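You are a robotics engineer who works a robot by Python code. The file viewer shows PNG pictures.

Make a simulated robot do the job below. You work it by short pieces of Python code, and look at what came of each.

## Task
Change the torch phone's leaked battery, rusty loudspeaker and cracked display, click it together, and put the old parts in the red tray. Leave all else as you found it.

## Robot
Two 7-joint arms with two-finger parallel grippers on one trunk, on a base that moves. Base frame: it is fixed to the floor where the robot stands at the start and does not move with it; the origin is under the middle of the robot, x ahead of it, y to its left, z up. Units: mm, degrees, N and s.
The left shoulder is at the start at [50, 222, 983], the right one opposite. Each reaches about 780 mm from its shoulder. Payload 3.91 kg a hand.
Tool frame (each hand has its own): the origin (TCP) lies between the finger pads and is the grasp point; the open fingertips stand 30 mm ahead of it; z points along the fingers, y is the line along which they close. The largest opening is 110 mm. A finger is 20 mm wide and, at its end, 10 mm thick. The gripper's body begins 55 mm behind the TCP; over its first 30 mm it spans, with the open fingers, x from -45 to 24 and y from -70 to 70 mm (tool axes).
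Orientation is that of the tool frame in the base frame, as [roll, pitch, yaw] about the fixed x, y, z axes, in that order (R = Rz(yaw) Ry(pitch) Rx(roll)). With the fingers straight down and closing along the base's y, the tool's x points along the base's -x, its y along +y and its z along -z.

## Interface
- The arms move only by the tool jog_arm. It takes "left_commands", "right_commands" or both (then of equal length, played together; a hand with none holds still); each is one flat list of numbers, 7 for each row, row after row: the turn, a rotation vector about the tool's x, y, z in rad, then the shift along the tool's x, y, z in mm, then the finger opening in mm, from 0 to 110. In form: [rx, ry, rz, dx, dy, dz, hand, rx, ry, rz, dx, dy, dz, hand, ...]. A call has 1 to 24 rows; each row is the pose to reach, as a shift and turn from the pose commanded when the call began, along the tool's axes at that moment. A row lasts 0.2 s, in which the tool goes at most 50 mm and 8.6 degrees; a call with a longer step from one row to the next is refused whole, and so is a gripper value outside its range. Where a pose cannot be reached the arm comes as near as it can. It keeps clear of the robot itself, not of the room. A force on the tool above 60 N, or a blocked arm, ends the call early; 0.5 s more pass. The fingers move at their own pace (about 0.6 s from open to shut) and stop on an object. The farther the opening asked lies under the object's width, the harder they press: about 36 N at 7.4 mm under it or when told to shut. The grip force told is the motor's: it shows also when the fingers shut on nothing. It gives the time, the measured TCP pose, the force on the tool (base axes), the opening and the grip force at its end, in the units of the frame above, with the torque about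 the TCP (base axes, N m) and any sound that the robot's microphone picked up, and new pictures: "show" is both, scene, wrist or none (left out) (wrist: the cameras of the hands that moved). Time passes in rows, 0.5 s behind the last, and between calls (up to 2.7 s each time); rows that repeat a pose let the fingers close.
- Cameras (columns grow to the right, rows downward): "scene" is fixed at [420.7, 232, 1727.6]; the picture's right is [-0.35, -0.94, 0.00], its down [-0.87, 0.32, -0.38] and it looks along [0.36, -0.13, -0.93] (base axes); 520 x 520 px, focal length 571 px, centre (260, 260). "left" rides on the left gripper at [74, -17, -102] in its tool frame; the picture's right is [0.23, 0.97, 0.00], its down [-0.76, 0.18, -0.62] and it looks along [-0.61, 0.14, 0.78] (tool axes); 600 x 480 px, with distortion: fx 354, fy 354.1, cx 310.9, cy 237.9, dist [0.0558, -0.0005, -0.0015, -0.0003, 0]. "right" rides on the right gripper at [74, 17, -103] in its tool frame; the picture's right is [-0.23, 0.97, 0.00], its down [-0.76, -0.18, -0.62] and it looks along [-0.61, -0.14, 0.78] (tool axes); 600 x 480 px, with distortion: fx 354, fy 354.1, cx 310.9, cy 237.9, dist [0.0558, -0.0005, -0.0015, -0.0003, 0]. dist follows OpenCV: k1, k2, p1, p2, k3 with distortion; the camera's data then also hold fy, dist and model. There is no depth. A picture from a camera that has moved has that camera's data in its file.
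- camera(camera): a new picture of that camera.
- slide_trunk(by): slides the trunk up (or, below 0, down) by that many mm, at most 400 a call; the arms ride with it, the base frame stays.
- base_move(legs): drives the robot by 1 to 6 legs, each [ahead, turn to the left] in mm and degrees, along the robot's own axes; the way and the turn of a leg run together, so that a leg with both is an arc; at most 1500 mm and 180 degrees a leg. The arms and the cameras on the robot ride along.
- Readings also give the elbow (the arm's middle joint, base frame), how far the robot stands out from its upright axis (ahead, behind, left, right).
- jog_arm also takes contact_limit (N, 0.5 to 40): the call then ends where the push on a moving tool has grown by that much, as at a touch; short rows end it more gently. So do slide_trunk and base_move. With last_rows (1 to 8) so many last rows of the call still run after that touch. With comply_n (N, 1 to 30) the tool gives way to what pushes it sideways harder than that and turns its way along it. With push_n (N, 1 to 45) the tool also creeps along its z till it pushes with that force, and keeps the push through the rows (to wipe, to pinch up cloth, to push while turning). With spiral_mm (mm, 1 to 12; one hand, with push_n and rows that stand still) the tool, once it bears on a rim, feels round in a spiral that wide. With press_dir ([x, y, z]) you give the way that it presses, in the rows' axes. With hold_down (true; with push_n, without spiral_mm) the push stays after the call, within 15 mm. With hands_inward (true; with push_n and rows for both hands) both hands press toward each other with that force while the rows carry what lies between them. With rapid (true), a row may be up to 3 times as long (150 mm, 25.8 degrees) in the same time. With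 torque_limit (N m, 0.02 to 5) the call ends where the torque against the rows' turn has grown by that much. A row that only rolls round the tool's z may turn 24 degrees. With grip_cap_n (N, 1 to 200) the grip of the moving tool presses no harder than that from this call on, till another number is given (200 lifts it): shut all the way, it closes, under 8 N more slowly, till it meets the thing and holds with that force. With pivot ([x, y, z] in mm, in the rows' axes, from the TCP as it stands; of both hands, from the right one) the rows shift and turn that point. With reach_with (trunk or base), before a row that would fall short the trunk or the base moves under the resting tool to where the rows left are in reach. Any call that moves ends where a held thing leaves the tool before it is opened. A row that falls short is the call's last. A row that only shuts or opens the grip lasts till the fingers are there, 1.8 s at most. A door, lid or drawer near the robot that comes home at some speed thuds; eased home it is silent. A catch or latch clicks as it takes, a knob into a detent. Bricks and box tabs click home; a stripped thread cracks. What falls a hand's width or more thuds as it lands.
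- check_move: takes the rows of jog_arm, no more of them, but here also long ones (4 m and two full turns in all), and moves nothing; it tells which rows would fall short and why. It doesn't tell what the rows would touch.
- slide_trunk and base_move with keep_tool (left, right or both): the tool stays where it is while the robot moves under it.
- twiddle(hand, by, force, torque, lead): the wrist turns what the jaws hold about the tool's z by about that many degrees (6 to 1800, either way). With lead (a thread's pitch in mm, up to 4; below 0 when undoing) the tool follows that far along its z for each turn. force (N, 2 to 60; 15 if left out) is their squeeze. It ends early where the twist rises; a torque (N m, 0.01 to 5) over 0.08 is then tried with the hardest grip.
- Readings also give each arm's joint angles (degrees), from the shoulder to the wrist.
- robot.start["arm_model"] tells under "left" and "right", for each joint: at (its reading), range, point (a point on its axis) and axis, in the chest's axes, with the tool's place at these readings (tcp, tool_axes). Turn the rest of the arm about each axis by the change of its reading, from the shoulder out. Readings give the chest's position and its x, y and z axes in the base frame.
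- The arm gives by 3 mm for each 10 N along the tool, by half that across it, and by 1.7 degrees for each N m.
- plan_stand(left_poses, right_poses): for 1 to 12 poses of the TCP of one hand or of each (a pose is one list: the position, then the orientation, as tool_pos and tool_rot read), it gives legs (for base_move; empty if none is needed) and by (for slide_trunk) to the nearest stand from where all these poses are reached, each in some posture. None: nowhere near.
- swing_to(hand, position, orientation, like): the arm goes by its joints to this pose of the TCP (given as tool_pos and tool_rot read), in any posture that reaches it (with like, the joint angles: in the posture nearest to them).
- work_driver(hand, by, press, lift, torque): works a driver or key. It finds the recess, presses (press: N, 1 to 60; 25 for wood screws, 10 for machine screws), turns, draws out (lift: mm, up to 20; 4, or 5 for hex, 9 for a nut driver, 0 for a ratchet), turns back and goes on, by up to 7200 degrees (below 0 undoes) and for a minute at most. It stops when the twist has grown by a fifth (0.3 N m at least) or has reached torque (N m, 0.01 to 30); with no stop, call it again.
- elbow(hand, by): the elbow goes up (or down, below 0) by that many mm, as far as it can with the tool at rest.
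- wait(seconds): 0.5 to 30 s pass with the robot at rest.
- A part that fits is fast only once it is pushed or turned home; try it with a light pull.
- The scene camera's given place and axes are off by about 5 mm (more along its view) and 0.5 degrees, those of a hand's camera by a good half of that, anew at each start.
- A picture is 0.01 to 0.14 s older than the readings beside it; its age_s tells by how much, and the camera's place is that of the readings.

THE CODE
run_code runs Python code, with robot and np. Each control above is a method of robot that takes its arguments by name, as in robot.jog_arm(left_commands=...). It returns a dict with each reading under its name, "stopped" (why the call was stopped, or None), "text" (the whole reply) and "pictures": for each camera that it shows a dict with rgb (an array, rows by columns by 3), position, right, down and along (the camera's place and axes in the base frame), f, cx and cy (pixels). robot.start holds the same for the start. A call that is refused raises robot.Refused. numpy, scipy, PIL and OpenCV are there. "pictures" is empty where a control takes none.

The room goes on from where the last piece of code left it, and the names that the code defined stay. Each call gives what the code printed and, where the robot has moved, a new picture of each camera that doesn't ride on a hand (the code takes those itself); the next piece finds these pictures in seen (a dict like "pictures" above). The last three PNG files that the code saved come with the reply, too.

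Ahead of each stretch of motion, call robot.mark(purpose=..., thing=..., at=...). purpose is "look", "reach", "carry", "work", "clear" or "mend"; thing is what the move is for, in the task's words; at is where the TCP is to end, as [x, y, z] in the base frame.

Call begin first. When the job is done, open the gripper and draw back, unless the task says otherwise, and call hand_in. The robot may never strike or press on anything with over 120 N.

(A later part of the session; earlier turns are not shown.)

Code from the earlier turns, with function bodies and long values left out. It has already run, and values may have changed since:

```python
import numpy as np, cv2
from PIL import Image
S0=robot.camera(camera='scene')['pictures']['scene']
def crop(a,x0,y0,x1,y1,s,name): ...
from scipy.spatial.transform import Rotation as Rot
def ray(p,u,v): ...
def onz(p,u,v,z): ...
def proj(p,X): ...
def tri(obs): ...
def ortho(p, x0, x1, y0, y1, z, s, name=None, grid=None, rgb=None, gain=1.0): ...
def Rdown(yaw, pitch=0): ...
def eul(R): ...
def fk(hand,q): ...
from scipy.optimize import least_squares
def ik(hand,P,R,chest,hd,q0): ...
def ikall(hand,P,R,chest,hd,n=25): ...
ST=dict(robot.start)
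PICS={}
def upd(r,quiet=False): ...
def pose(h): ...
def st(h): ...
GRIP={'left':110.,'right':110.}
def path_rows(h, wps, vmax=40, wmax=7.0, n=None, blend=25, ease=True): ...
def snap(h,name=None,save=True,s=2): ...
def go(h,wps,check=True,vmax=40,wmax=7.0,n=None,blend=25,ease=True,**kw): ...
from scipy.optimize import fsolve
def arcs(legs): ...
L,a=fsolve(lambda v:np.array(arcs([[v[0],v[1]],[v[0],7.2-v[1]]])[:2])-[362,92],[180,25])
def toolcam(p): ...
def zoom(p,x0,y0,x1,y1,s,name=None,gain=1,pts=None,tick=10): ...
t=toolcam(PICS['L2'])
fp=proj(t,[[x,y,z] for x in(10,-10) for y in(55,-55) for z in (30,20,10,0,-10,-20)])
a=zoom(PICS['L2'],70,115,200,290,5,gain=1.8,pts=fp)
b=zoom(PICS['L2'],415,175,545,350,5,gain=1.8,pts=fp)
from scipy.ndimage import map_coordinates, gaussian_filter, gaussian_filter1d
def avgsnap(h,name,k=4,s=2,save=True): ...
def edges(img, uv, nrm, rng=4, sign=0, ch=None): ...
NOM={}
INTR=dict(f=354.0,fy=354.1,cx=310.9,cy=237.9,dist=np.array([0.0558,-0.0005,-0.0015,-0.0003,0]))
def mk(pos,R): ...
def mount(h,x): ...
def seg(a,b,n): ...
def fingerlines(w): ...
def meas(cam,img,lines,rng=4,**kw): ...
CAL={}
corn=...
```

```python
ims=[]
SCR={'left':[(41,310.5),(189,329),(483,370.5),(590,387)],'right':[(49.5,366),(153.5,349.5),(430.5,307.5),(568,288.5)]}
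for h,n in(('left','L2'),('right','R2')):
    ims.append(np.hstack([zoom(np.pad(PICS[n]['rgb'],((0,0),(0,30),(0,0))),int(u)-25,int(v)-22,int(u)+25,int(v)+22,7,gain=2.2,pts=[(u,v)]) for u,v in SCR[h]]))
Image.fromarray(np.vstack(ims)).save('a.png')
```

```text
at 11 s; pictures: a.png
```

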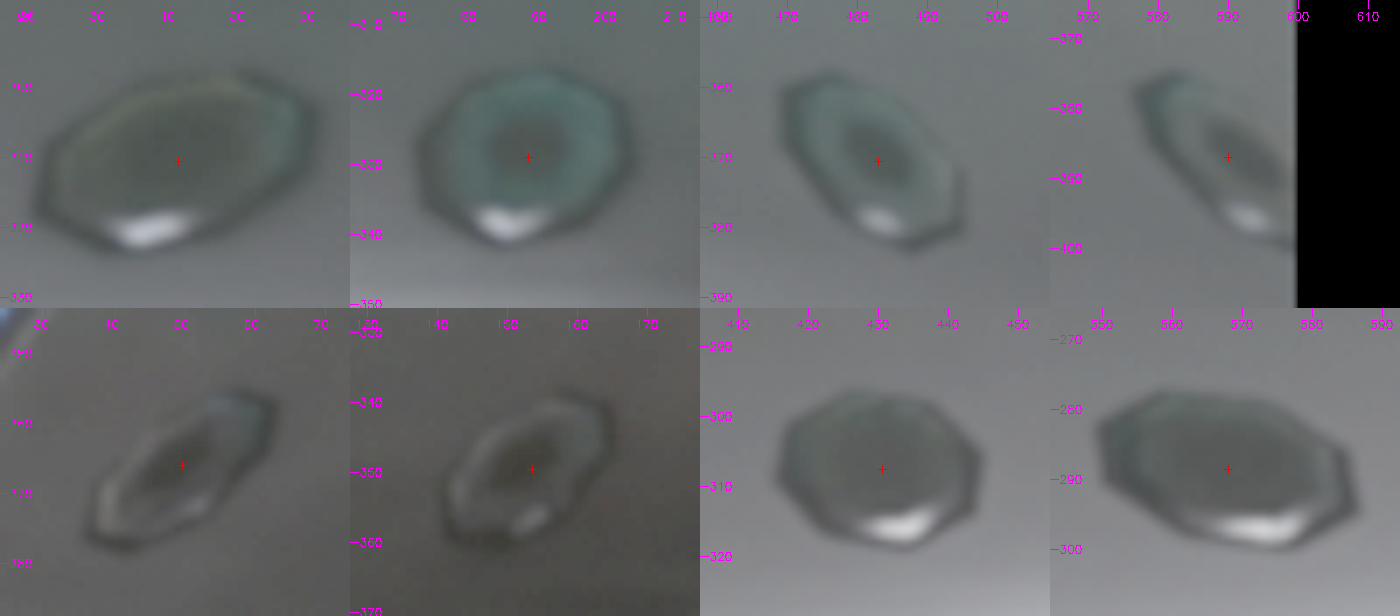

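```python
SCR={'left':[(40.3,310.7),(188.5,328.8),(482.2,370.7),(590.8,387.2)],'right':[(49.8,366.7),(153.0,349.8),(430.0,307.5),(567.5,288.6)]}
def flines(w,hw,zt=30):
    L=[]
    for s in(-1,1):
        y=s*w/2
        L+=[seg([7,y,zt],[-7,y,zt],9),seg([-hw,y,27],[-hw,y,-12],14),seg([hw,y+s*1.5,zt],[hw,y+s*4,zt],4),seg([hw,y,22],[hw,y,-12],10)]
    return L
FOBS={}
for h,n in(('left','L2'),('right','R2')):
    FOBS[h]=meas(mk(*mount(h,CAL[h])),PICS[n]['f32'],flines(110,9.5),3)
# body edge pixels
BE={}
for h,n,a,b in(('left','L2',(130,279),(430,325)),('right','R2',(190,311),(370,281))):
    uv=np.linspace(a,b,16);nn=np.tile([0,1.],(16,1));d,s=edges(PICS[n]['f32'],uv,nn,6);BE[h]=uv+d[:,None]*nn;print(d,s)
def fres(h,x,g,wt=1):
    hw,xs,zs,y1,y2,zb=g;c=mk(*mount(h,x));r=[]
    for X,(q,n,s,d) in zip(flines(110,hw),FOBS[h]):
        r+=list(((proj(c,X)-q)*n).sum(1)*np.where(s>15,1,np.where(s>2,.3,0))/np.sqrt(len(X))/.25)
    r+=list((proj(c,[[xs,y,zs] for y in(-y2,-y1,y1,y2)])-SCR[h]).ravel()/.5)
    for u,v in BE[h]:
        o,d=ray(c,u,v);P=o+d*(24-o[0])/d[0];r.append((P[2]-zb)/.3)
    return np.r_[r,x/np.array([3,3,4,.3,.3,.3])]
s=least_squares(lambda v:np.r_[fres('left',v[:6],v[12:]),fres('right',v[6:12],v[12:])],np.r_[CAL['left'],CAL['right'],9.5,25,-58,25,48,-50],loss='soft_l1')
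print(s.x[:6],s.x[6:12],s.x[12:],s.cost);print(np.sqrt(np.diag(np.linalg.inv(s.jac.T@s.jac))))
print(s.fun)
CAL['left']=s.x[:6];CAL['right']=s.x[6:12];GG=s.x[12:]
```

```text
[ 0.05 -0.01 -0.11 -0.1  -0.19 -0.34 -0.4  -0.39 -0.39 -0.4  -0.49 -0.33 -0.16 -0.15 -0.07  0.12] [21.69 23.84 29.9  32.77 32.72 34.16 34.09 35.35 32.77 38.86 40.19 37.77 39.23 38.27 36.88 30.74]
[-0.66 -0.46 -0.64 -0.6  -0.63 -0.65 -0.52 -0.68 -0.69 -0.82 -0.48 -0.72 -0.25 -0.41 -0.18 -0.36] [36.62 37.64 37.11 36.48 36.92 35.87 37.34 36.4  27.   49.71 39.01 28.84 59.17 56.06 58.28 55.84]
[-2.62  0.4   5.04  0.23  0.03  0.24] [-2.2  -1.06  1.33 -0.4  -0.12 -0.2 ] [  9.52  22.39 -62.18  25.08  45.68 -55.43] 9.899629625899546
[0.36 0.26 0.27 0.07 0.18 0.08 0.37 0.25 0.27 0.07 0.18 0.07 0.06 0.45 0.33 0.21 0.36 0.31]
[-0.16 -0.3  -0.25 -0.1  -0.21 -0.08 -0.23 -0.13  0.08  0.11 -0.64 -0.01  0.3  -0.55  0.05 -0.   -0.17  0.08 -0.21  0.03  0.07 -0.48  0.15 -0.26 -0.35 -0.09
  0.61  0.1   0.05  0.09  0.07  0.09  0.03  0.12  0.14  0.02  0.22  0.09  0.08  0.18  0.09  0.07  0.13  0.11  0.02  0.1  -0.03 -0.09 -0.08  0.03  0.01 -0.06
  0.04 -0.02  0.09 -0.03  0.12  0.11  0.17 -0.09  0.48  0.24 -0.22 -0.71  0.01  0.02  0.06  0.06  0.06  0.03  0.04  0.07  0.06  0.03  0.4  -0.43 -0.04 -0.14
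 -0.12 -0.92  0.15  0.25  0.36  0.3   0.27  0.17  0.16  0.21  0.21  0.17  0.15  0.16  0.25  0.16  0.08  0.14  0.16  0.11 -0.87  0.13  1.26  0.76  0.1   0.79
 -0.01  0.05  0.19 -0.03  0.11  0.22  0.17  0.13  0.12  0.2   0.27  0.19  0.24  0.16  0.24  0.06  0.13  0.05  0.07 -2.92  0.09  0.02  0.11  0.01 -0.14 -0.18
  0.36  0.23  0.12  0.2   0.17  0.22  0.16  0.11  0.21  0.15  0.16  0.17  0.01 -0.06 -0.03 -0.12 -0.05 -0.07 -0.01  0.04 -0.04 -0.   -0.04 -0.05 -0.08  0.02
 -0.03 -0.17 -0.05 -0.05 -0.13 -0.1   0.17 -0.23  0.66  0.66  0.05 -0.58 -0.41 -0.45 -0.47 -0.52 -0.57 -0.55 -0.51 -0.   -0.   -0.    0.08  0.24 -0.2   0.22
  0.    0.52  0.28  0.2  -0.13 -0.32 -0.18 -0.22 -0.2  -0.18 -0.29 -0.14 -0.12  0.01 -0.24 -0.02 -0.37 -0.2  -0.35 -0.15 -0.73 -0.35  0.33 -1.32 -0.39 -0.67]
at 11 s; pictures: none, as the robot has not moved
```

```python
def est(p):
    # three estimates of the tool pose for a hand picture
    h=p['hand'];Rc=Rot.from_matrix(np.stack([p['right'],p['down'],p['along']],1));R2=Rc*NOM[h][1].inv();P2=p['position']-R2.apply(NOM[h][0])
    return (p['P'],p['R']),(P2,R2)
def cam(p,P=None,R=None):
    h=p['hand']
    if P is None:
        if 'Pb' in p: P,R=p['Pb'],p['Rb']
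        else:
            (P1,R1),(P2,R2)=est(p);P=(P1+P2)/2;R=Rot.concatenate([R1,R2]).mean()
    mp,mR=mount(h,CAL[h]);c=mk(P+R.apply(mp),R*mR);c['rgb']=p['rgb'];c['f32']=p.get('f32',p['rgb'].astype(np.float32));return c
def tcam(p):
    h=p['hand'];c=mk(*mount(h,CAL[h]));c['rgb']=p['rgb'];c['f32']=p.get('f32',p['rgb'].astype(np.float32));return c
def tilt(R): return (R*Rdown(0).inv()).as_euler('xyz',degrees=True)
for n in ['L0','L1','L2','R0','R1','R2']:
    (P1,R1),(P2,R2)=est(PICS[n]);print(n,P1,P2,tilt(R1),tilt(R2))
cL2=cam(PICS['L2'])
print(tri([(S0,603/3-.33,1031/3-.33),(cL2,310,9.9)]),tri([(S0,667/3-.33,1017/3-.33),(cL2,280.3,66.3)]),tri([(S0,845/3-.33,911/3-.33),(cL2,274.3,201)]))
cR2=cam(PICS['R2'])
print('speaker',tri([(S0,329.0,184.6),(cR2,423.3,197.6)]),'battery',tri([(S0,425.3,226.3),(cR2,289,73)]))
ortho(cL2,600,760,70,280,840,6,'a.png',10,gain=.5);
```

```text
L0 [ 371.5  320.9 1026.7] [ 370.75  319.89 1028.78] [0.  0.1 0.1] [-0.01  0.01  0.08]
L1 [ 329.9   70.1 1000.1] [330.53  70.   999.19] [ -0.2   0.  -89.9] [ -0.14  -0.02 -89.86]
L2 [ 682.3  198.1 1000.3] [ 682.62  199.72 1000.08] [ -0.1  -0.2 -83. ] [ -0.15  -0.09 -83.02]
R0 [ 477.5  -26.6 1057.2] [ 478.36  -26.32 1057.38] [ 0.1 -0.1 -0. ] [ 0.06 -0.15 -0.02]
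R1 [ 330.3 -301.4 1041.7] [ 329.56 -301.76 1039.65] [ 0.1 -0.1 -0. ] [0.03 0.03 0.07]
R2 [ 725.8 -168.4 1041.5] [ 725.92 -168.54 1040.97] [0.  0.  6.9] [ 0.11 -0.08  6.85]
(array([664.64, 241.35, 828.36]), [3.05, 3.05]) (array([655.83, 207.83, 845.53]), [2.68, 2.68]) (array([681.72,  98.19, 832.93]), [2.01, 2.01])
speaker (array([862.3 , -63.75, 826.43]), [1.03, 1.03]) battery (array([ 725.52, -185.37,  833.29]), [1.73, 1.73])
at 11 s; pictures: a.png
```

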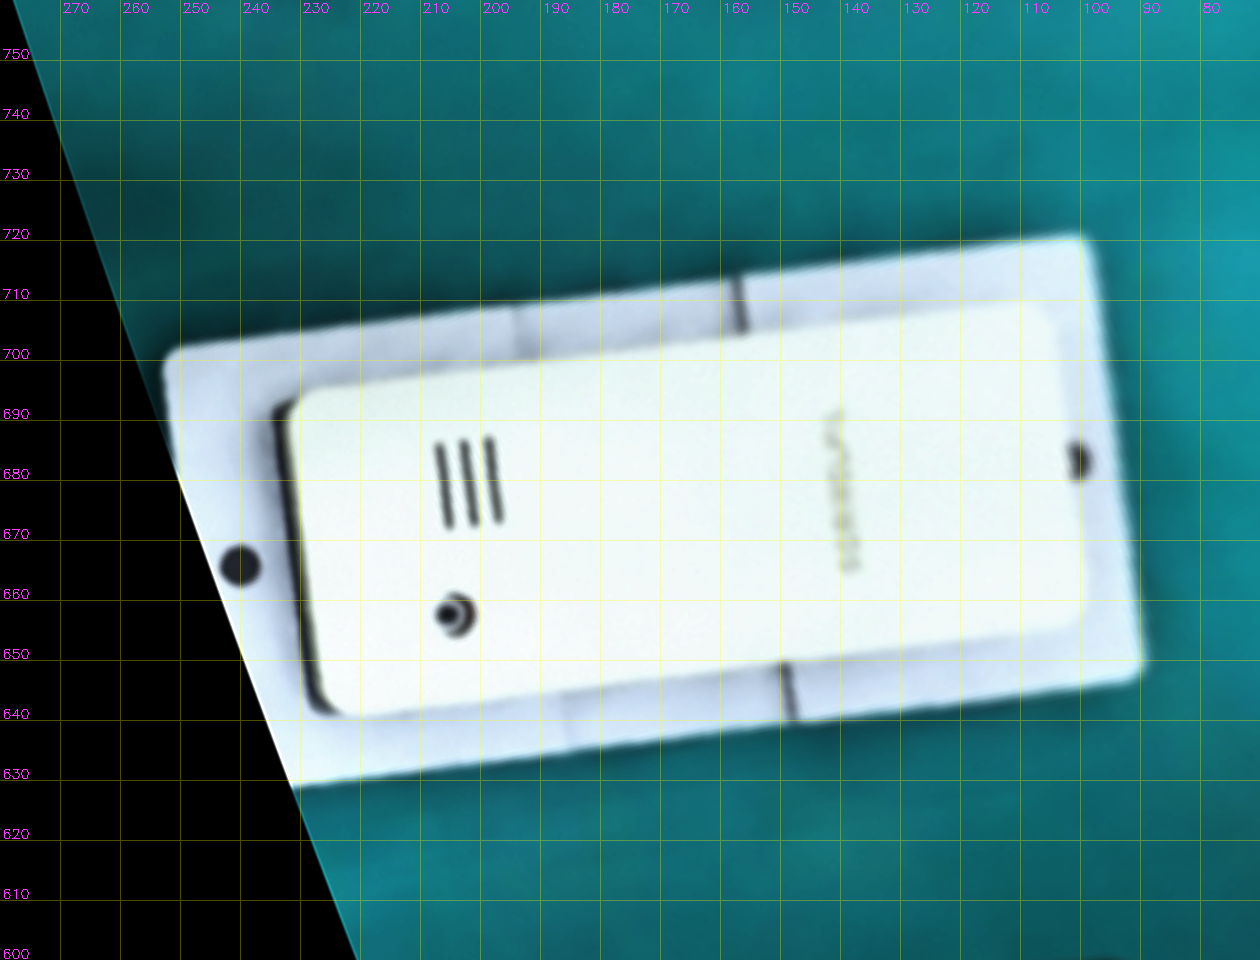

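```python
CMD={}
for h,n in(('left','L2'),('right','R2')):
    (P1,R1),(P2,R2)=est(PICS[n]);CMD[h]=((P1+P2)/2,Rot.concatenate([R1,R2]).mean())
def rpose(h): return np.array(ST[h+'_tool_pos'],float),Rot.from_euler('xyz',ST[h+'_tool_rot'],degrees=True)
def pose(h): return CMD[h]
def snap(h,name=None,save=True,s=2):
    p=robot.camera(camera=h)['pictures'][h]
    if h!='scene':
        p['P'],p['R']=rpose(h);p['hand']=h;p['w']=ST[h+'_gripper_width'];p['cmd']=CMD[h]
    return p
def go(h,wps,check=True,vmax=40,wmax=7.0,n=None,blend=25,ease=True,hold=0,**kw):
    rows,g=path_rows(h,wps,vmax,wmax,n,blend,ease);rows=rows+rows[-7:]*hold
    if check:
        c=robot.check_move(**{h+'_commands':rows})
        if c['text']!='every row is in reach':
            print('CHECK:',c['text']);raise RuntimeError('not in reach')
    r=upd(robot.jog_arm(**{h+'_commands':rows},**kw));GRIP[h]=g;st(h)
    P0,R0=CMD[h];e=np.array(rows[-7:])
    CMD[h]=(P0+R0.apply(e[3:6]),R0*Rot.from_rotvec(e[:3]))
    if r['stopped'] or 'push_n' in kw or 'comply_n' in kw: print('  !! chain uncertain')
    P,R=rpose(h);print('  read-cmd',P-CMD[h][0],np.degrees((R*CMD[h][1].inv()).as_rotvec()),'uvz',toU(P))
    return r
TH=6.9;O=np.array([674.5,168.0,0]);RU=Rot.from_euler('z',TH,degrees=True)
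def U(u,v,z): return O+RU.apply([u,v,z])
def toU(P): return RU.inv().apply(np.array(P)-O)
RL=Rdown(TH-90)
def mark(purpose,thing,P): robot.mark(purpose=purpose,thing=thing,at=[round(float(x),1) for x in P])
mark('look','seam of the back cover',U(0,70,897))
go('left',[(U(0,70,897),RL,72)],vmax=35)
avgsnap('left','L3');
```

```text
t=12.3 stopped: None | left joints allow a turn about the tool's z of: [170.0, -210.0]
  left [665.7, 238.2, 896.3] [-180.0, 0.1, 96.9] F [0.0, -0.6, 0.6] T [0.01, 0.0, 0.0] w 71.8 g 0.0 q [122.3, 38.6, -102.0, 124.6, 115.5, -83.3, -8.2]
  read-cmd [-0.39  0.71 -0.7 ] [-0.1  -0.01  0.  ] uvz [ -0.3   70.75 896.3 ]
at 12 s; pictures: scene, L3.png
```

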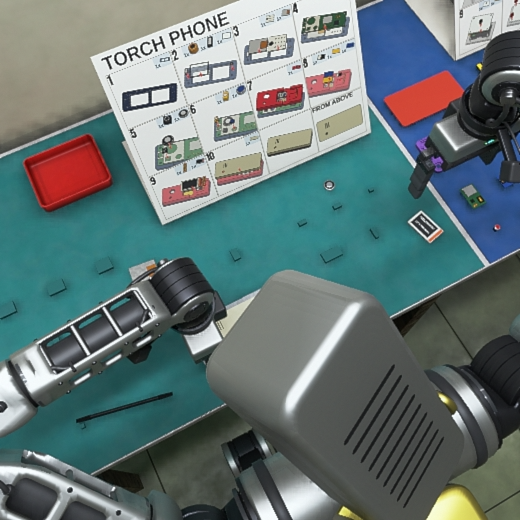

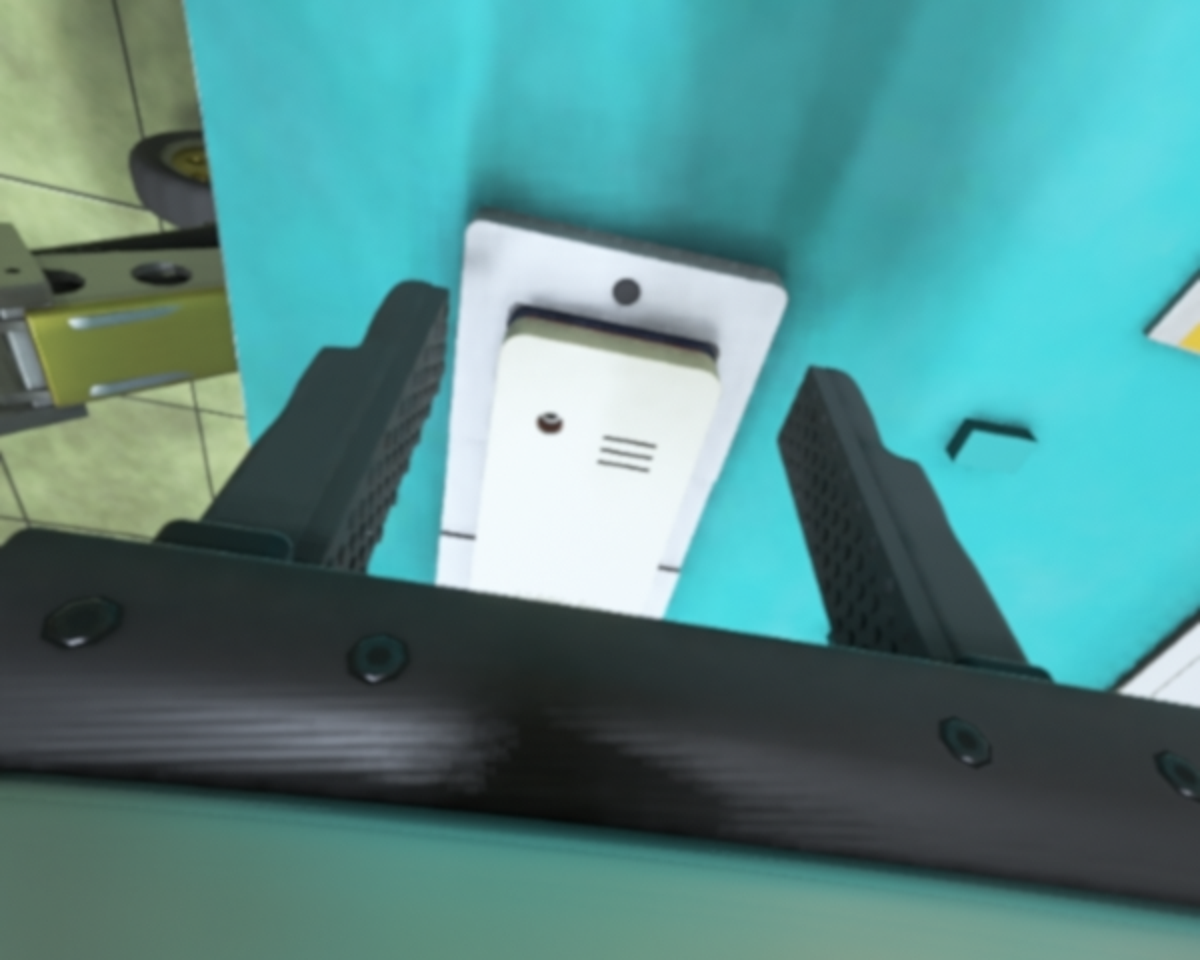

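```python
def best(p,wc=2.):
    (P1,R1),(P2,R2)=est(p);Pc,Rc=p['cmd'] if 'cmd' in p else (P1,R1)
    p['Pb']=(P1+P2+wc*Pc)/(2+wc);p['Rb']=Rot.concatenate([R1,R2,Rc]).mean([1,1,wc]);return p
PICS['L2']['Pb'],PICS['L2']['Rb']=(np.array([682.46,198.91,1000.19]),Rot.concatenate([e[1] for e in est(PICS['L2'])]).mean())
print(est(PICS['L3'])[1][0],PICS['L3']['cmd'][0])
best(PICS['L3'],4)
def camU(p):
    c=cam(p);c=dict(c);c['position']=toU(c['position'])
    for k in('right','down','along'): c[k]=RU.inv().apply(c[k])
    return c
c2,c3=camU(PICS['L2']),camU(PICS['L3'])
def blob(c,u,v,r,dark=True):
    a=c['f32'].mean(2);u0,v0=int(round(u)),int(round(v));w=a[v0-r:v0+r+1,u0-r:u0+r+1]
    bg=np.median(np.r_[w[0],w[-1],w[:,0],w[:,-1]]);m=np.clip((bg-w) if dark else (w-bg),0,None);m=np.clip(m-0.2*m.max(),0,0.6*m.max())
    Y,X=np.mgrid[-r:r+1,-r:r+1];return u0+(m*X).sum()/m.sum(),v0+(m*Y).sum()/m.sum()
print('screw',tri([(c2,*blob(c2,310,10,9)),(c3,*blob(c3,312.7,145.5,9))]))
print('grille',tri([(c2,*blob(c2,310.3,82.3,15)),(c3,*blob(c3,313.5,226.5,17))]))
zoom(PICS['L3'],225,95,405,245,7,'a.png')
zoom(PICS['L3'],250,145,370,200,11,'b.png',gain=2)
```

```text
[666.35 238.77 897.34] [666.09 237.49 897.  ]
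screw (array([ -0.02,  71.62, 832.68]), [0.0, 0.0])
grille (array([  8.69,  34.66, 846.08]), [0.03, 0.03])
at 12 s; pictures: a.png, b.png
```

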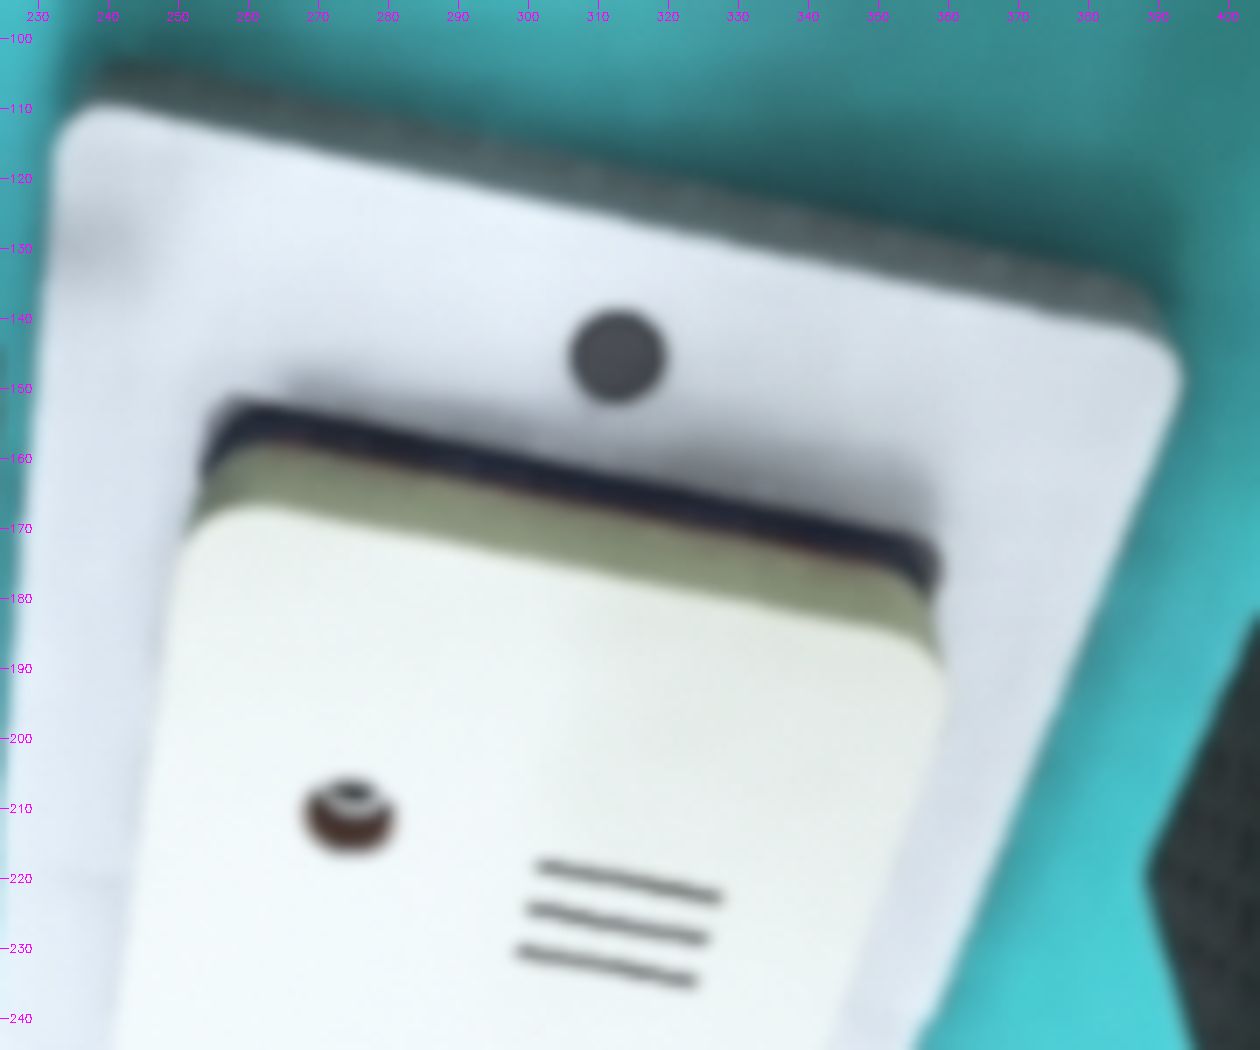

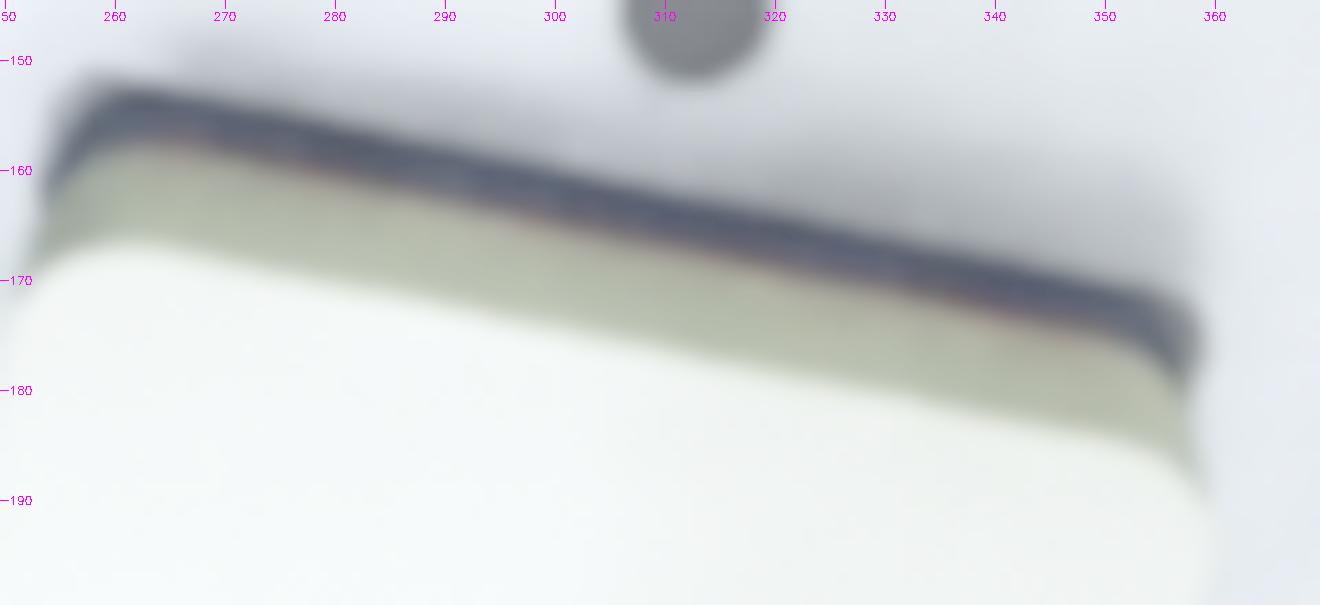

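```python
def rectlines(x,m=6,n=12,sides='NFTB'):
    cu,cv,a,W,L,z=x;R=Rot.from_euler('z',a,degrees=True);out={}
    d={'N':([-W/2,-L/2+m,0],[-W/2,L/2-m,0]),'F':([W/2,L/2-m,0],[W/2,-L/2+m,0]),'T':([-W/2+m,L/2,0],[W/2-m,L/2,0]),'B':([W/2-m,-L/2,0],[-W/2+m,-L/2,0])}
    return [R.apply(seg(*d[s],n))+[cu,cv,z] for s in sides]
def visible(h,uv):
    # above the gripper body's edge and inside the picture
    a,b=BE[h][0],BE[h][-1];lim=a[1]+(uv[:,0]-a[0])*(b[1]-a[1])/(b[0]-a[0])
    return (uv[:,0]>4)&(uv[:,0]<595)&(uv[:,1]>3)&(uv[:,1]<lim-4)
def fitmodel(views,linef,x0,free,rng=(4,2.5,2),minS=2.5,verbose=True,hand='left',**kw):
    # views: list of (cam, selector); linef(x,selector)-> list of 3D polylines
    x=np.array(x0,float);free=np.array(free)
    for rg in rng:
        obs=[]
        for c,sel in views:
            Ls=linef(x,sel);o=meas(c,c['f32'],Ls,rg,**kw)
            obs.append([(q,n,(s>minS)&visible(c.get('hand',hand),q)) for q,n,s,d in o])
        def res(v):
            y=x.copy();y[free]=v;r=[]
            for (c,sel),ob in zip(views,obs):
                for X,(q,n,ok) in zip(linef(y,sel),ob): r+=list((((proj(c,X)-q)*n).sum(1))[ok])
            return np.array(r)
        s=least_squares(res,x[free],loss='cauchy',f_scale=.35);x[free]=s.x
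    if verbose: print('fit',x,'n',[[int(ok.sum()) for q,n,ok in ob] for ob in obs],'med',np.median(np.abs(s.fun)).round(2),'rms',np.sqrt(np.mean(s.fun**2)).round(2))
    return x
def showfit(c,lines,name,pad=15,s=None,gain=1):
    uv=np.vstack([proj(c,X) for X in lines]);x0,y0=np.maximum(uv.min(0)-pad,0).astype(int);x1,y1=np.minimum(uv.max(0)+pad,[600,480]).astype(int)
    s=s or min(1100/(x1-x0),1000/(y1-y0),12)
    return zoom(c,x0,y0,x1,y1,s,name,gain=gain,pts=uv)
COV=fitmodel([(c2,'NFTB'),(c3,'NFT')],lambda x,s:rectlines(x,sides=s,n=16),[0,0,0,54,125,846],[0,1,2,3,4,5],ch=[1,1,-1.])
def onplane(c,u,v,axis,val):
    o,d=ray(c,u,v);return o+d*(val-o[axis])/d[axis]
for v in(176.5,167,162.5): print(onplane(c3,310,v,1,COV[1]+COV[4]/2))
JIG=fitmodel([(c2,'NFB'),(c3,'NFT')],lambda x,s:rectlines(x,sides=s,n=24),[0,0,0,76,162,832.7],[0,1,2,3,4,5])
for v in(125.5,118.5): print(onplane(c3,310,v,1,JIG[1]+JIG[4]/2))
print(onz(c2,274.3,201,832.7))
showfit(c2,rectlines(COV)+rectlines(JIG),'a.png',gain=.4);
```

```text
fit [  0.22   0.43   0.3   53.38 125.75 847.19] n [[16, 16, 16, 16], [11, 10, 16]] med 0.09 rms 0.17
[  0.57  63.3  847.39]
[  0.52  63.3  838.03]
[  0.5   63.3  833.31]
fit [  0.36  -0.62   0.28  78.19 162.3  830.67] n [[22, 24, 24], [18, 18, 24]] med 0.08 rms 0.22
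[ -3.42  80.53 831.16]
[ -3.46  80.53 822.28]
[  0.49 -71.62 832.7 ]
at 12 s; pictures: a.png
```

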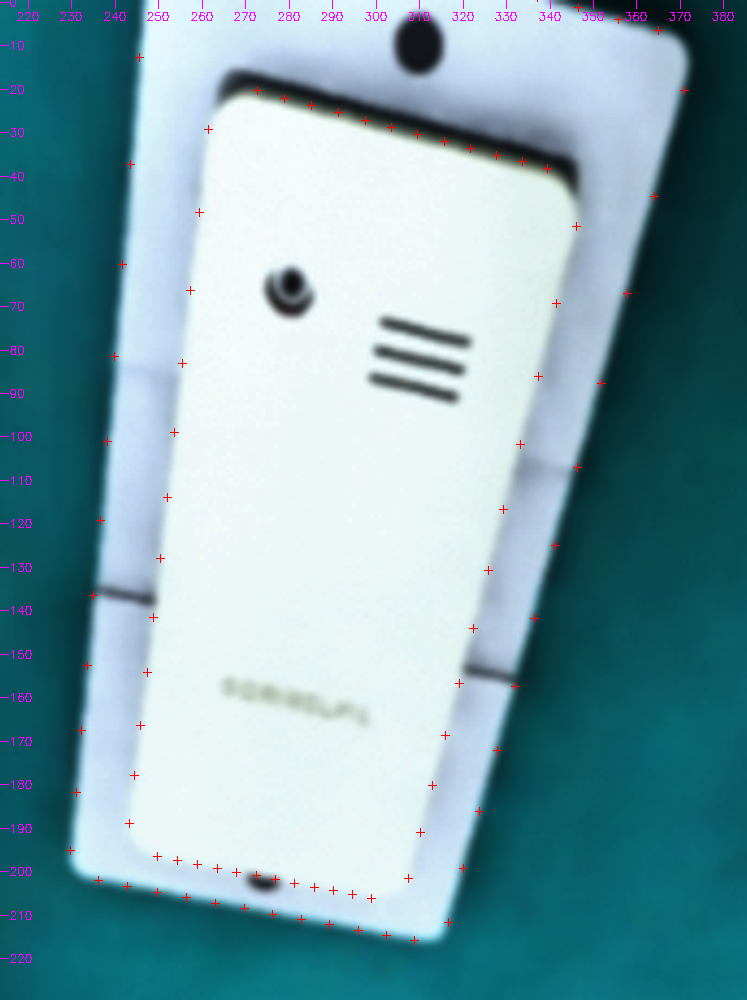

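```python
O=U(0.25,0.2,0);TH=7.2;RU=Rot.from_euler('z',TH,degrees=True);RL=Rdown(TH-90)
mark('reach','back cover',U(0,0,870.6))
go('left',[(U(0,8,884),RL,66),(U(0,0,870.6),RL,66)],vmax=25,blend=10)
p=best(avgsnap('left','L4'),4);print(toU(est(p)[1][0]))
c2,c3,c4=[camU(PICS[n]) for n in('L2','L3','L4')]
print('grille',tri([(c2,*blob(c2,310.3,82.3,15)),(c3,*blob(c3,313.5,226.5,17))]))
```

```text
t=14.1 stopped: None | left joints allow a turn about the tool's z of: [180.0, -210.0]
  left [675.6, 171.0, 870.5] [-179.9, -0.1, 97.3] F [0.1, 0.5, 0.1] T [0.0, 0.0, 0.01] w 66.2 g 0.0 q [118.8, 23.8, -102.9, 118.7, 113.2, -77.6, -0.3]
  read-cmd [ 0.88  2.77 -0.1 ] [0.09 0.11 0.1 ] uvz [  1.22   2.64 870.5 ]
[  1.6    2.55 869.33]
grille (array([  8.62,  34.42, 846.08]), [0.03, 0.03])
at 14 s; pictures: scene, L4.png
```

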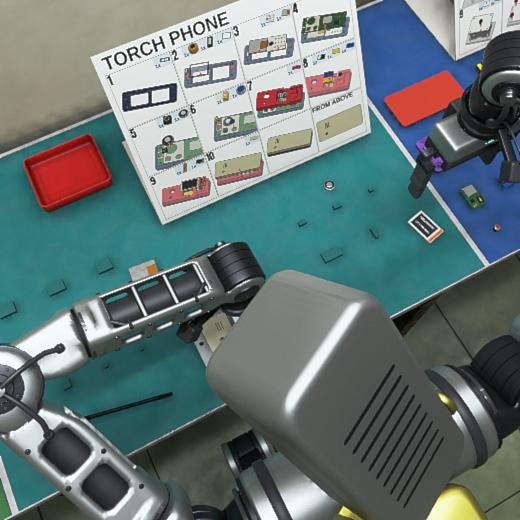

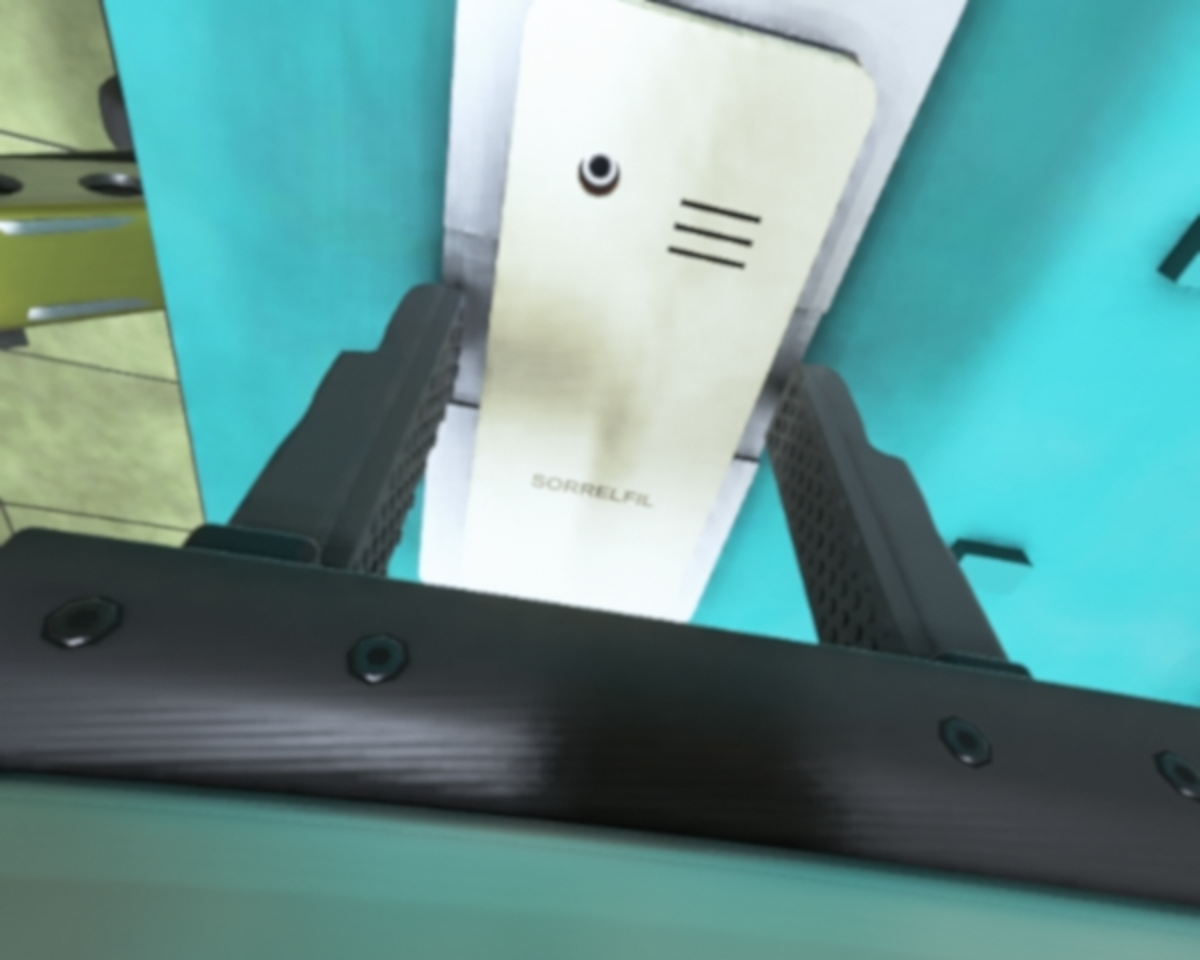

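```python
def relcam(p):
    # camera in a frame at the TCP with axes (u,v,z) as when the hand stands square (left: yaw TH-90)
    c=tcam(p);M=Rdown(-90) if p['hand']=='left' else Rdown(90)
    c=dict(c,position=M.apply(c['position']),right=M.apply(c['right']),down=M.apply(c['down']),along=M.apply(c['along']),hand=p['hand']);return c
r4=relcam(PICS['L4'])
x=fitmodel([(r4,'NFT')],lambda x,s:rectlines(x,sides=s,n=20),[-1,-2,0,53.38,125.75,-23.5],[0,1,2,5],ch=[1,1,-1.])
x=fitmodel([(r4,'NF')],lambda x,s:rectlines(x,sides=s,n=30),[-1,-2,0,78.19,162.3,-39],[0,2,5])
g=blob(r4,357.3,116.7,28);print(g,onz(r4,*g,-23.5))
print(robot.wait.__doc__)
showfit(r4,rectlines([-1,-2,0,53.38,125.75,-23.5]),'a.png',gain=.6);
def fkpose(h,q=None):
    p,r,_=fk(h,np.array(q if q is not None else ST[h+'_joint angles']));C=np.array(ST['chest axes']).T
    return C@p+np.array(ST['chest position']),Rot.from_matrix(C@r)
print(toU(fkpose('left')[0]),ST['chest position'],ST['robot x, y, heading'])
for n in ['L2','L3','L4']: print(n,PICS[n]['chest'],toU(fkpose('left',PICS[n]['q'])[0]))
```

```text
fit [ -0.74  -1.72  -0.09  53.38 125.75 -23.05] n [[18, 19, 12]] med 0.1 rms 0.23
fit [ -0.54  -2.    -0.09  78.19 162.3  -39.29] n [[19, 26]] med 0.21 rms 0.63
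(np.float64(356.52670046990926), np.float64(116.32359731780737)) [  7.84  32.7  -23.5 ]
None
[  2.37   1.78 870.03] [364.9, 90.1, 983.8] [363.8, 92.6, 6.9]
L2 [363.6, 91.3, 983.4] [  13.8    29.77 1000.55]
L3 [364.9, 90.1, 983.8] [  1.61  69.84 897.06]
L4 [364.9, 90.1, 983.8] [  2.37   1.78 870.03]
at 14 s; pictures: a.png
```

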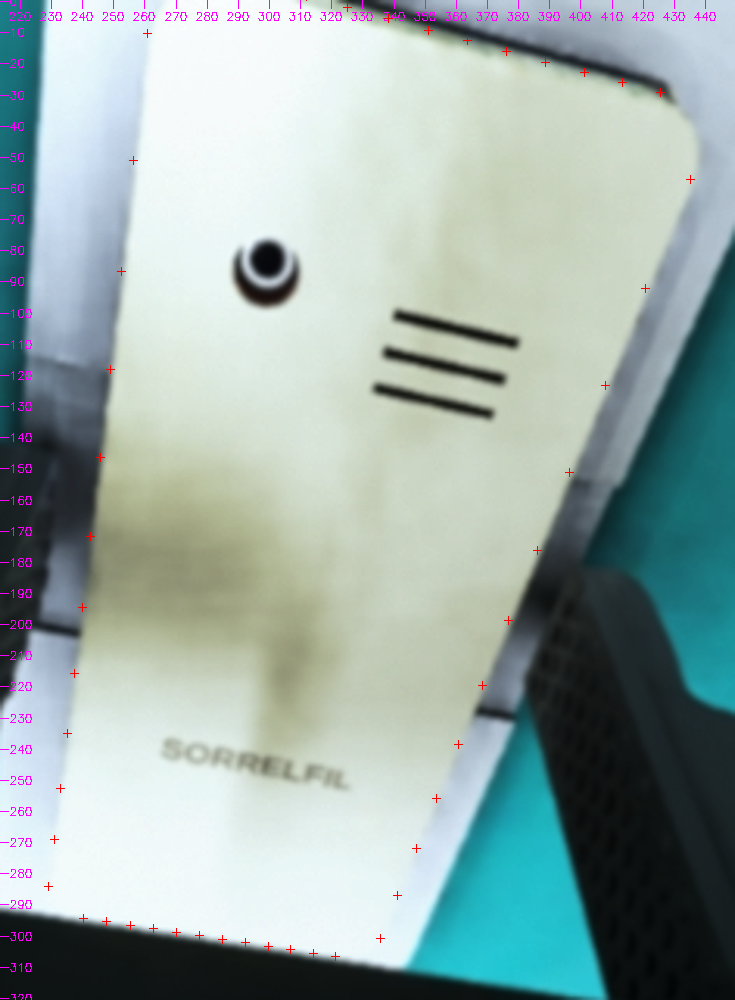

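```python
def rel(h,steps,frameU=True,**kw):
    # steps: list of (du,dv,dz,opening[,dyaw]) cumulative from the commanded pose, in table axes
    P0,R0=CMD[h];rows=[]
    for s in steps:
        d=RU.apply(np.array(s[:3],float));dy=s[4] if len(s)>4 else 0
        dR=Rot.from_euler('z',dy,degrees=True) if np.isscalar(dy) else RU*Rot.from_rotvec(np.radians(dy))*RU.inv()
        rows+=list((R0.inv()*dR*R0).as_rotvec())+list(R0.inv().apply(d))+[float(s[3])]
    r=upd(robot.jog_arm(**{h+'_commands':[float(x) for x in rows]},**kw));GRIP[h]=float(steps[-1][3]);st(h)
    e=np.array(rows[-7:]);CMD[h]=(P0+R0.apply(e[3:6]),R0*Rot.from_rotvec(e[:3]))
    P,R=rpose(h);Pf,Rf=fkpose(h);print('  cmd',toU(CMD[h][0]),'read',toU(P),'fk',toU(Pf),'F_U',RU.inv().apply(ST[h+'_contact_force']),'T_U',RU.inv().apply(ST[h+'_wrist_torque']))
    return r
rel('left',[(-0.7,0,0.3,60),(-0.7,0,0.3,0),(-0.7,0,0.3,0),(-0.7,0,0.3,0)],grip_cap_n=30)
p=best(avgsnap('left','L5'),0.01)
r5=relcam(p)
x=fitmodel([(r5,'NFT')],lambda x,s:rectlines(x,sides=s,n=20),[0,-1.7,0,53.38,125.75,-23.5],[0,1,2,5],ch=[1,1,-1.])
```

```text
t=15.5 stopped: None | left joints allow a turn about the tool's z of: [180.0, -210.0]
  left [674.6, 170.2, 870.8] [-179.9, -0.1, 97.3] F [0.5, -0.3, -0.4] T [-0.01, 0.03, -0.02] w 52.9 g 28.6 q [118.8, 23.7, -102.7, 118.6, 113.4, -77.7, -0.2]
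  cmd [ -0.7  -0.  870.9] read [  0.12   1.97 870.8 ] fk [  1.84   0.93 870.97] F_U [ 0.46 -0.36 -0.4 ] T_U [-0.01  0.03 -0.02]
fit [  0.04  -0.95  -0.13  53.38 125.75 -24.13] n [[18, 17, 11]] med 0.12 rms 0.32
at 16 s; pictures: scene, L5.png
```

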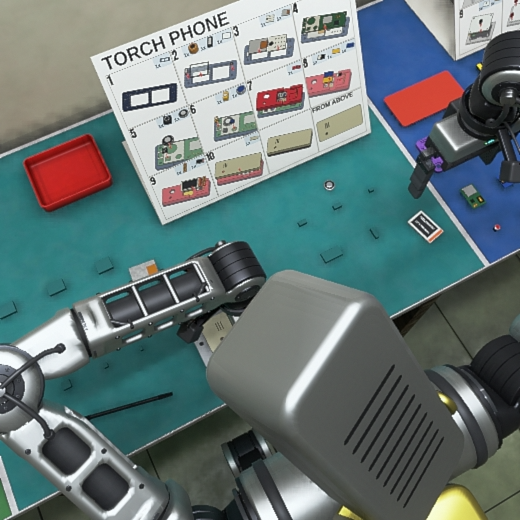

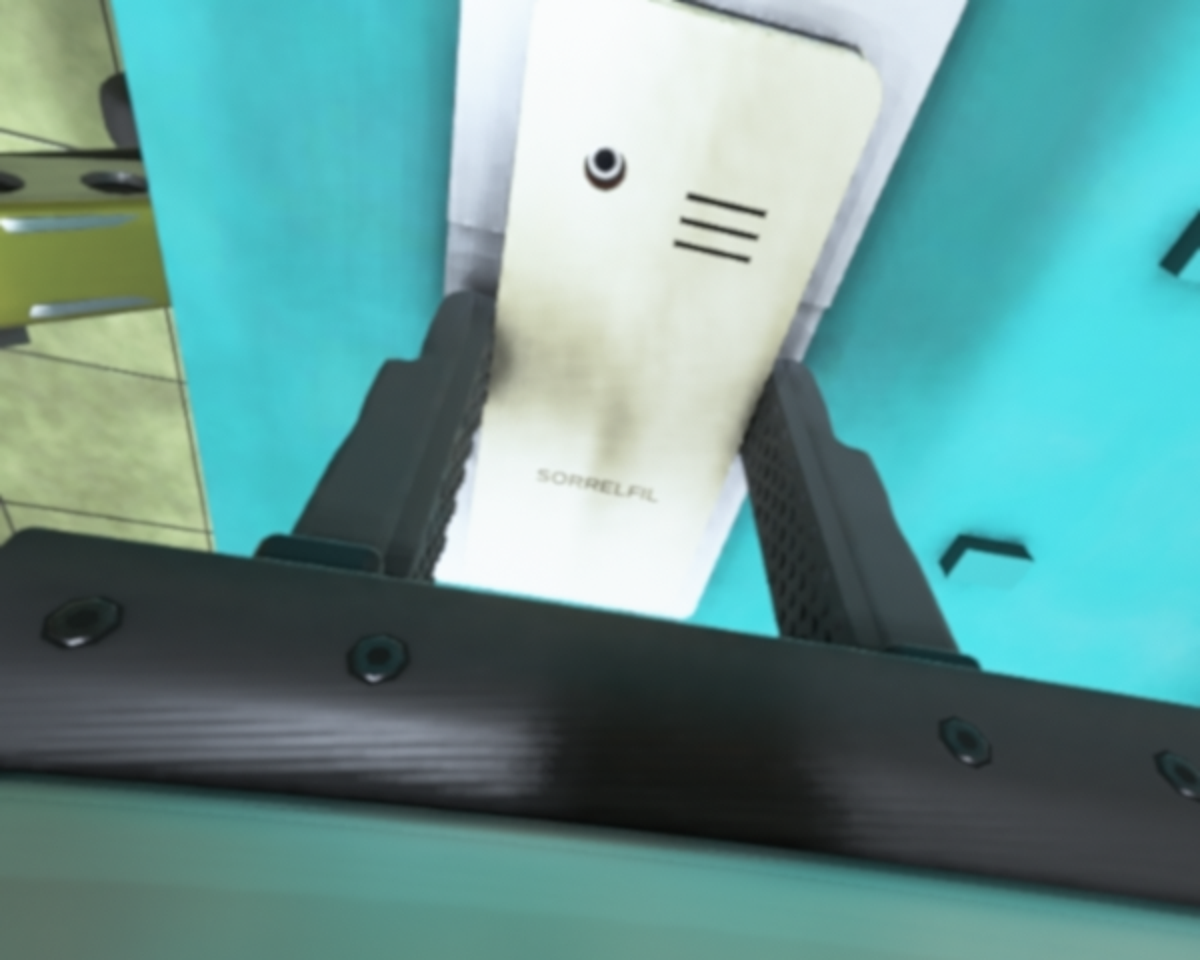

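```python
COVGRIP=dict(cmd=CMD['left'],pic='L5')
mark('work','back cover',U(-0.7,0,885))
r=rel('left',[(0,0,z,0) for z in (1,2.5,4,5.5,7,8.5,10,12,14)],contact_limit=35)
print(r['text'])
p=best(avgsnap('left','L6'),0.01)
```

```text
t=18.3 stopped: None | left joints allow a turn about the tool's z of: [180.0, -210.0]
  left [674.0, 169.3, 883.3] [-179.9, -0.1, 97.3] F [0.3, -0.3, -0.7] T [0.01, 0.0, -0.02] w 52.9 g 28.6 q [119.9, 23.9, -101.1, 117.9, 115.2, -79.4, -0.7]
  cmd [ -0.7  -0.  884.9] read [ -0.58   1.15 883.3 ] fk [  1.06   0.45 884.97] F_U [ 0.26 -0.34 -0.7 ] T_U [ 0.01 -0.   -0.02]
time: 18.3
left_tool_pos: [674.0, 169.3, 883.3]
left_tool_rot: [-179.9, -0.1, 97.3]
left_contact_force: [0.3, -0.3, -0.7]
left_wrist_torque: [0.01, 0.0, -0.02]
left_gripper_width: 52.9
left_grip_force: 28.6
left_joint angles: [119.9, 23.9, -101.1, 117.9, 115.2, -79.4, -0.7]
left_elbow: [617.5, 450.6, 1119.1]
right_tool_pos: [726.3, -168.3, 1041.5]
right_tool_rot: [180.0, 0.0, -173.1]
right_contact_force: [0.1, 0.3, -0.3]
right_wrist_torque: [0.04, 0.0, -0.01]
right_gripper_width: 110.0
right_grip_force: 0.1
right_joint angles: [144.5, 63.5, -106.0, 106.9, -56.4, 114.2, -132.6]
right_elbow: [558.2, -368.4, 1104.1]
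left joints allow a turn about the tool's z of: [180.0, -210.0]
trunk travel left (down, up): [-225.0, 257.0]
robot x, y, heading: [363.8, 92.6, 6.9]
stands out: [377.0, 293.0, 384.0, 547.0]
chest position: [364.9, 90.1, 983.8]
chest axes: [[0.9928, 0.1198, 0.0], [-0.1198, 0.9928, 0.0], [0.0, 0.0, 1.0]]
at 18 s; pictures: scene, L6.png
```

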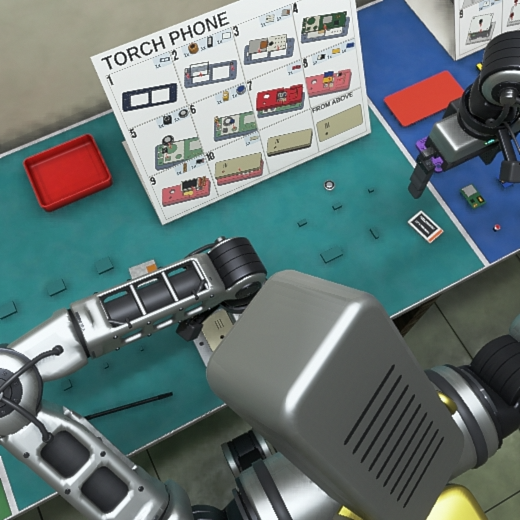

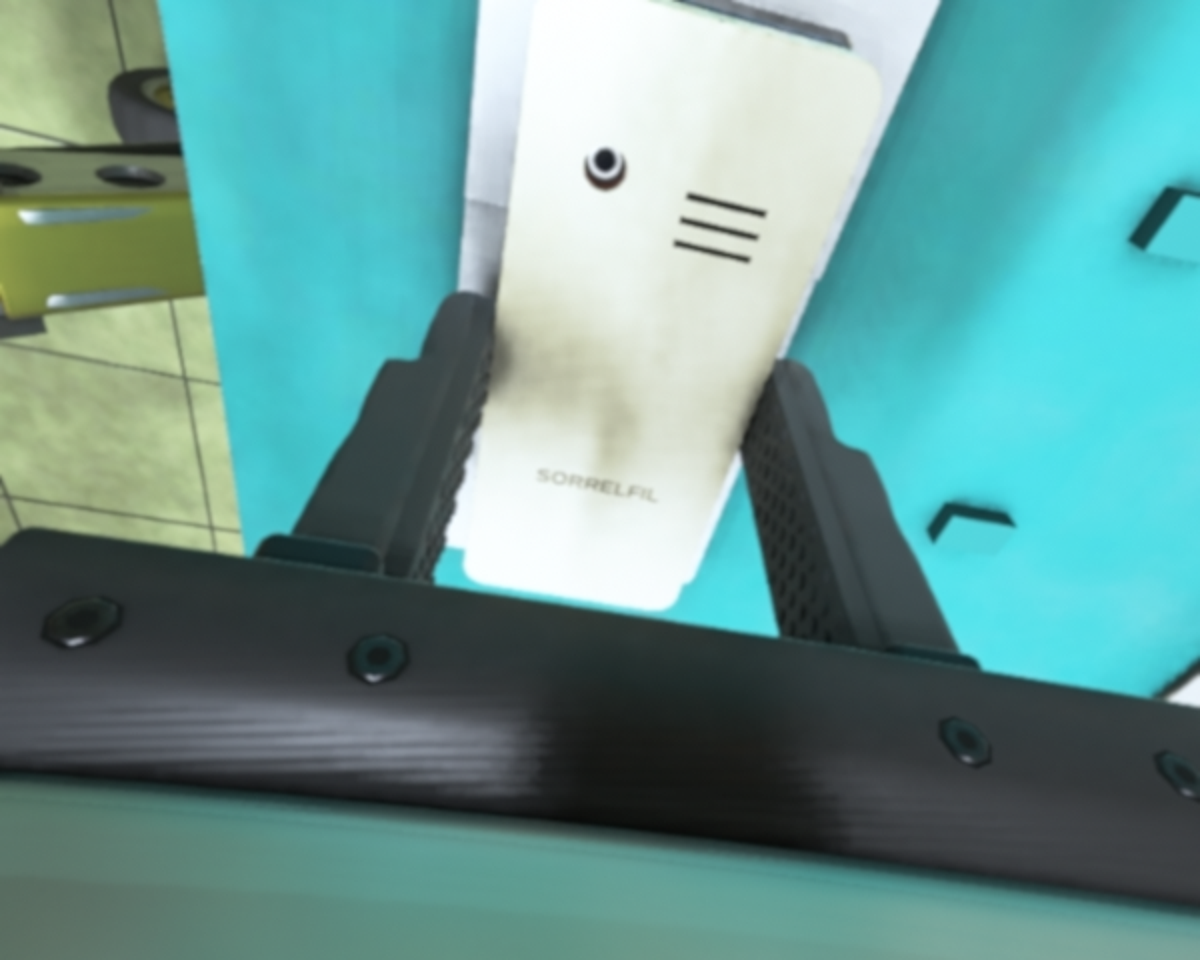

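```python
a=zoom(PICS['L5'],280,0,470,110,6);b=zoom(PICS['L6'],280,0,470,110,6)
Image.fromarray(np.vstack([a,b])).save('a.png')
sc=robot.camera(camera='scene')['pictures']['scene']
zoom(sc,170,295,250,375,12,'b.png');
r=upd(robot.wait(seconds=0.5));st('left')
```

```text
t=18.8 stopped: None | 
  left [674.1, 169.3, 883.4] [-179.9, -0.1, 97.3] F [0.9, 0.2, -1.4] T [0.02, -0.02, 0.01] w 52.9 g 27.9 q [119.9, 23.9, -101.1, 117.9, 115.2, -79.4, -0.7]
at 19 s; pictures: scene, a.png, b.png
```

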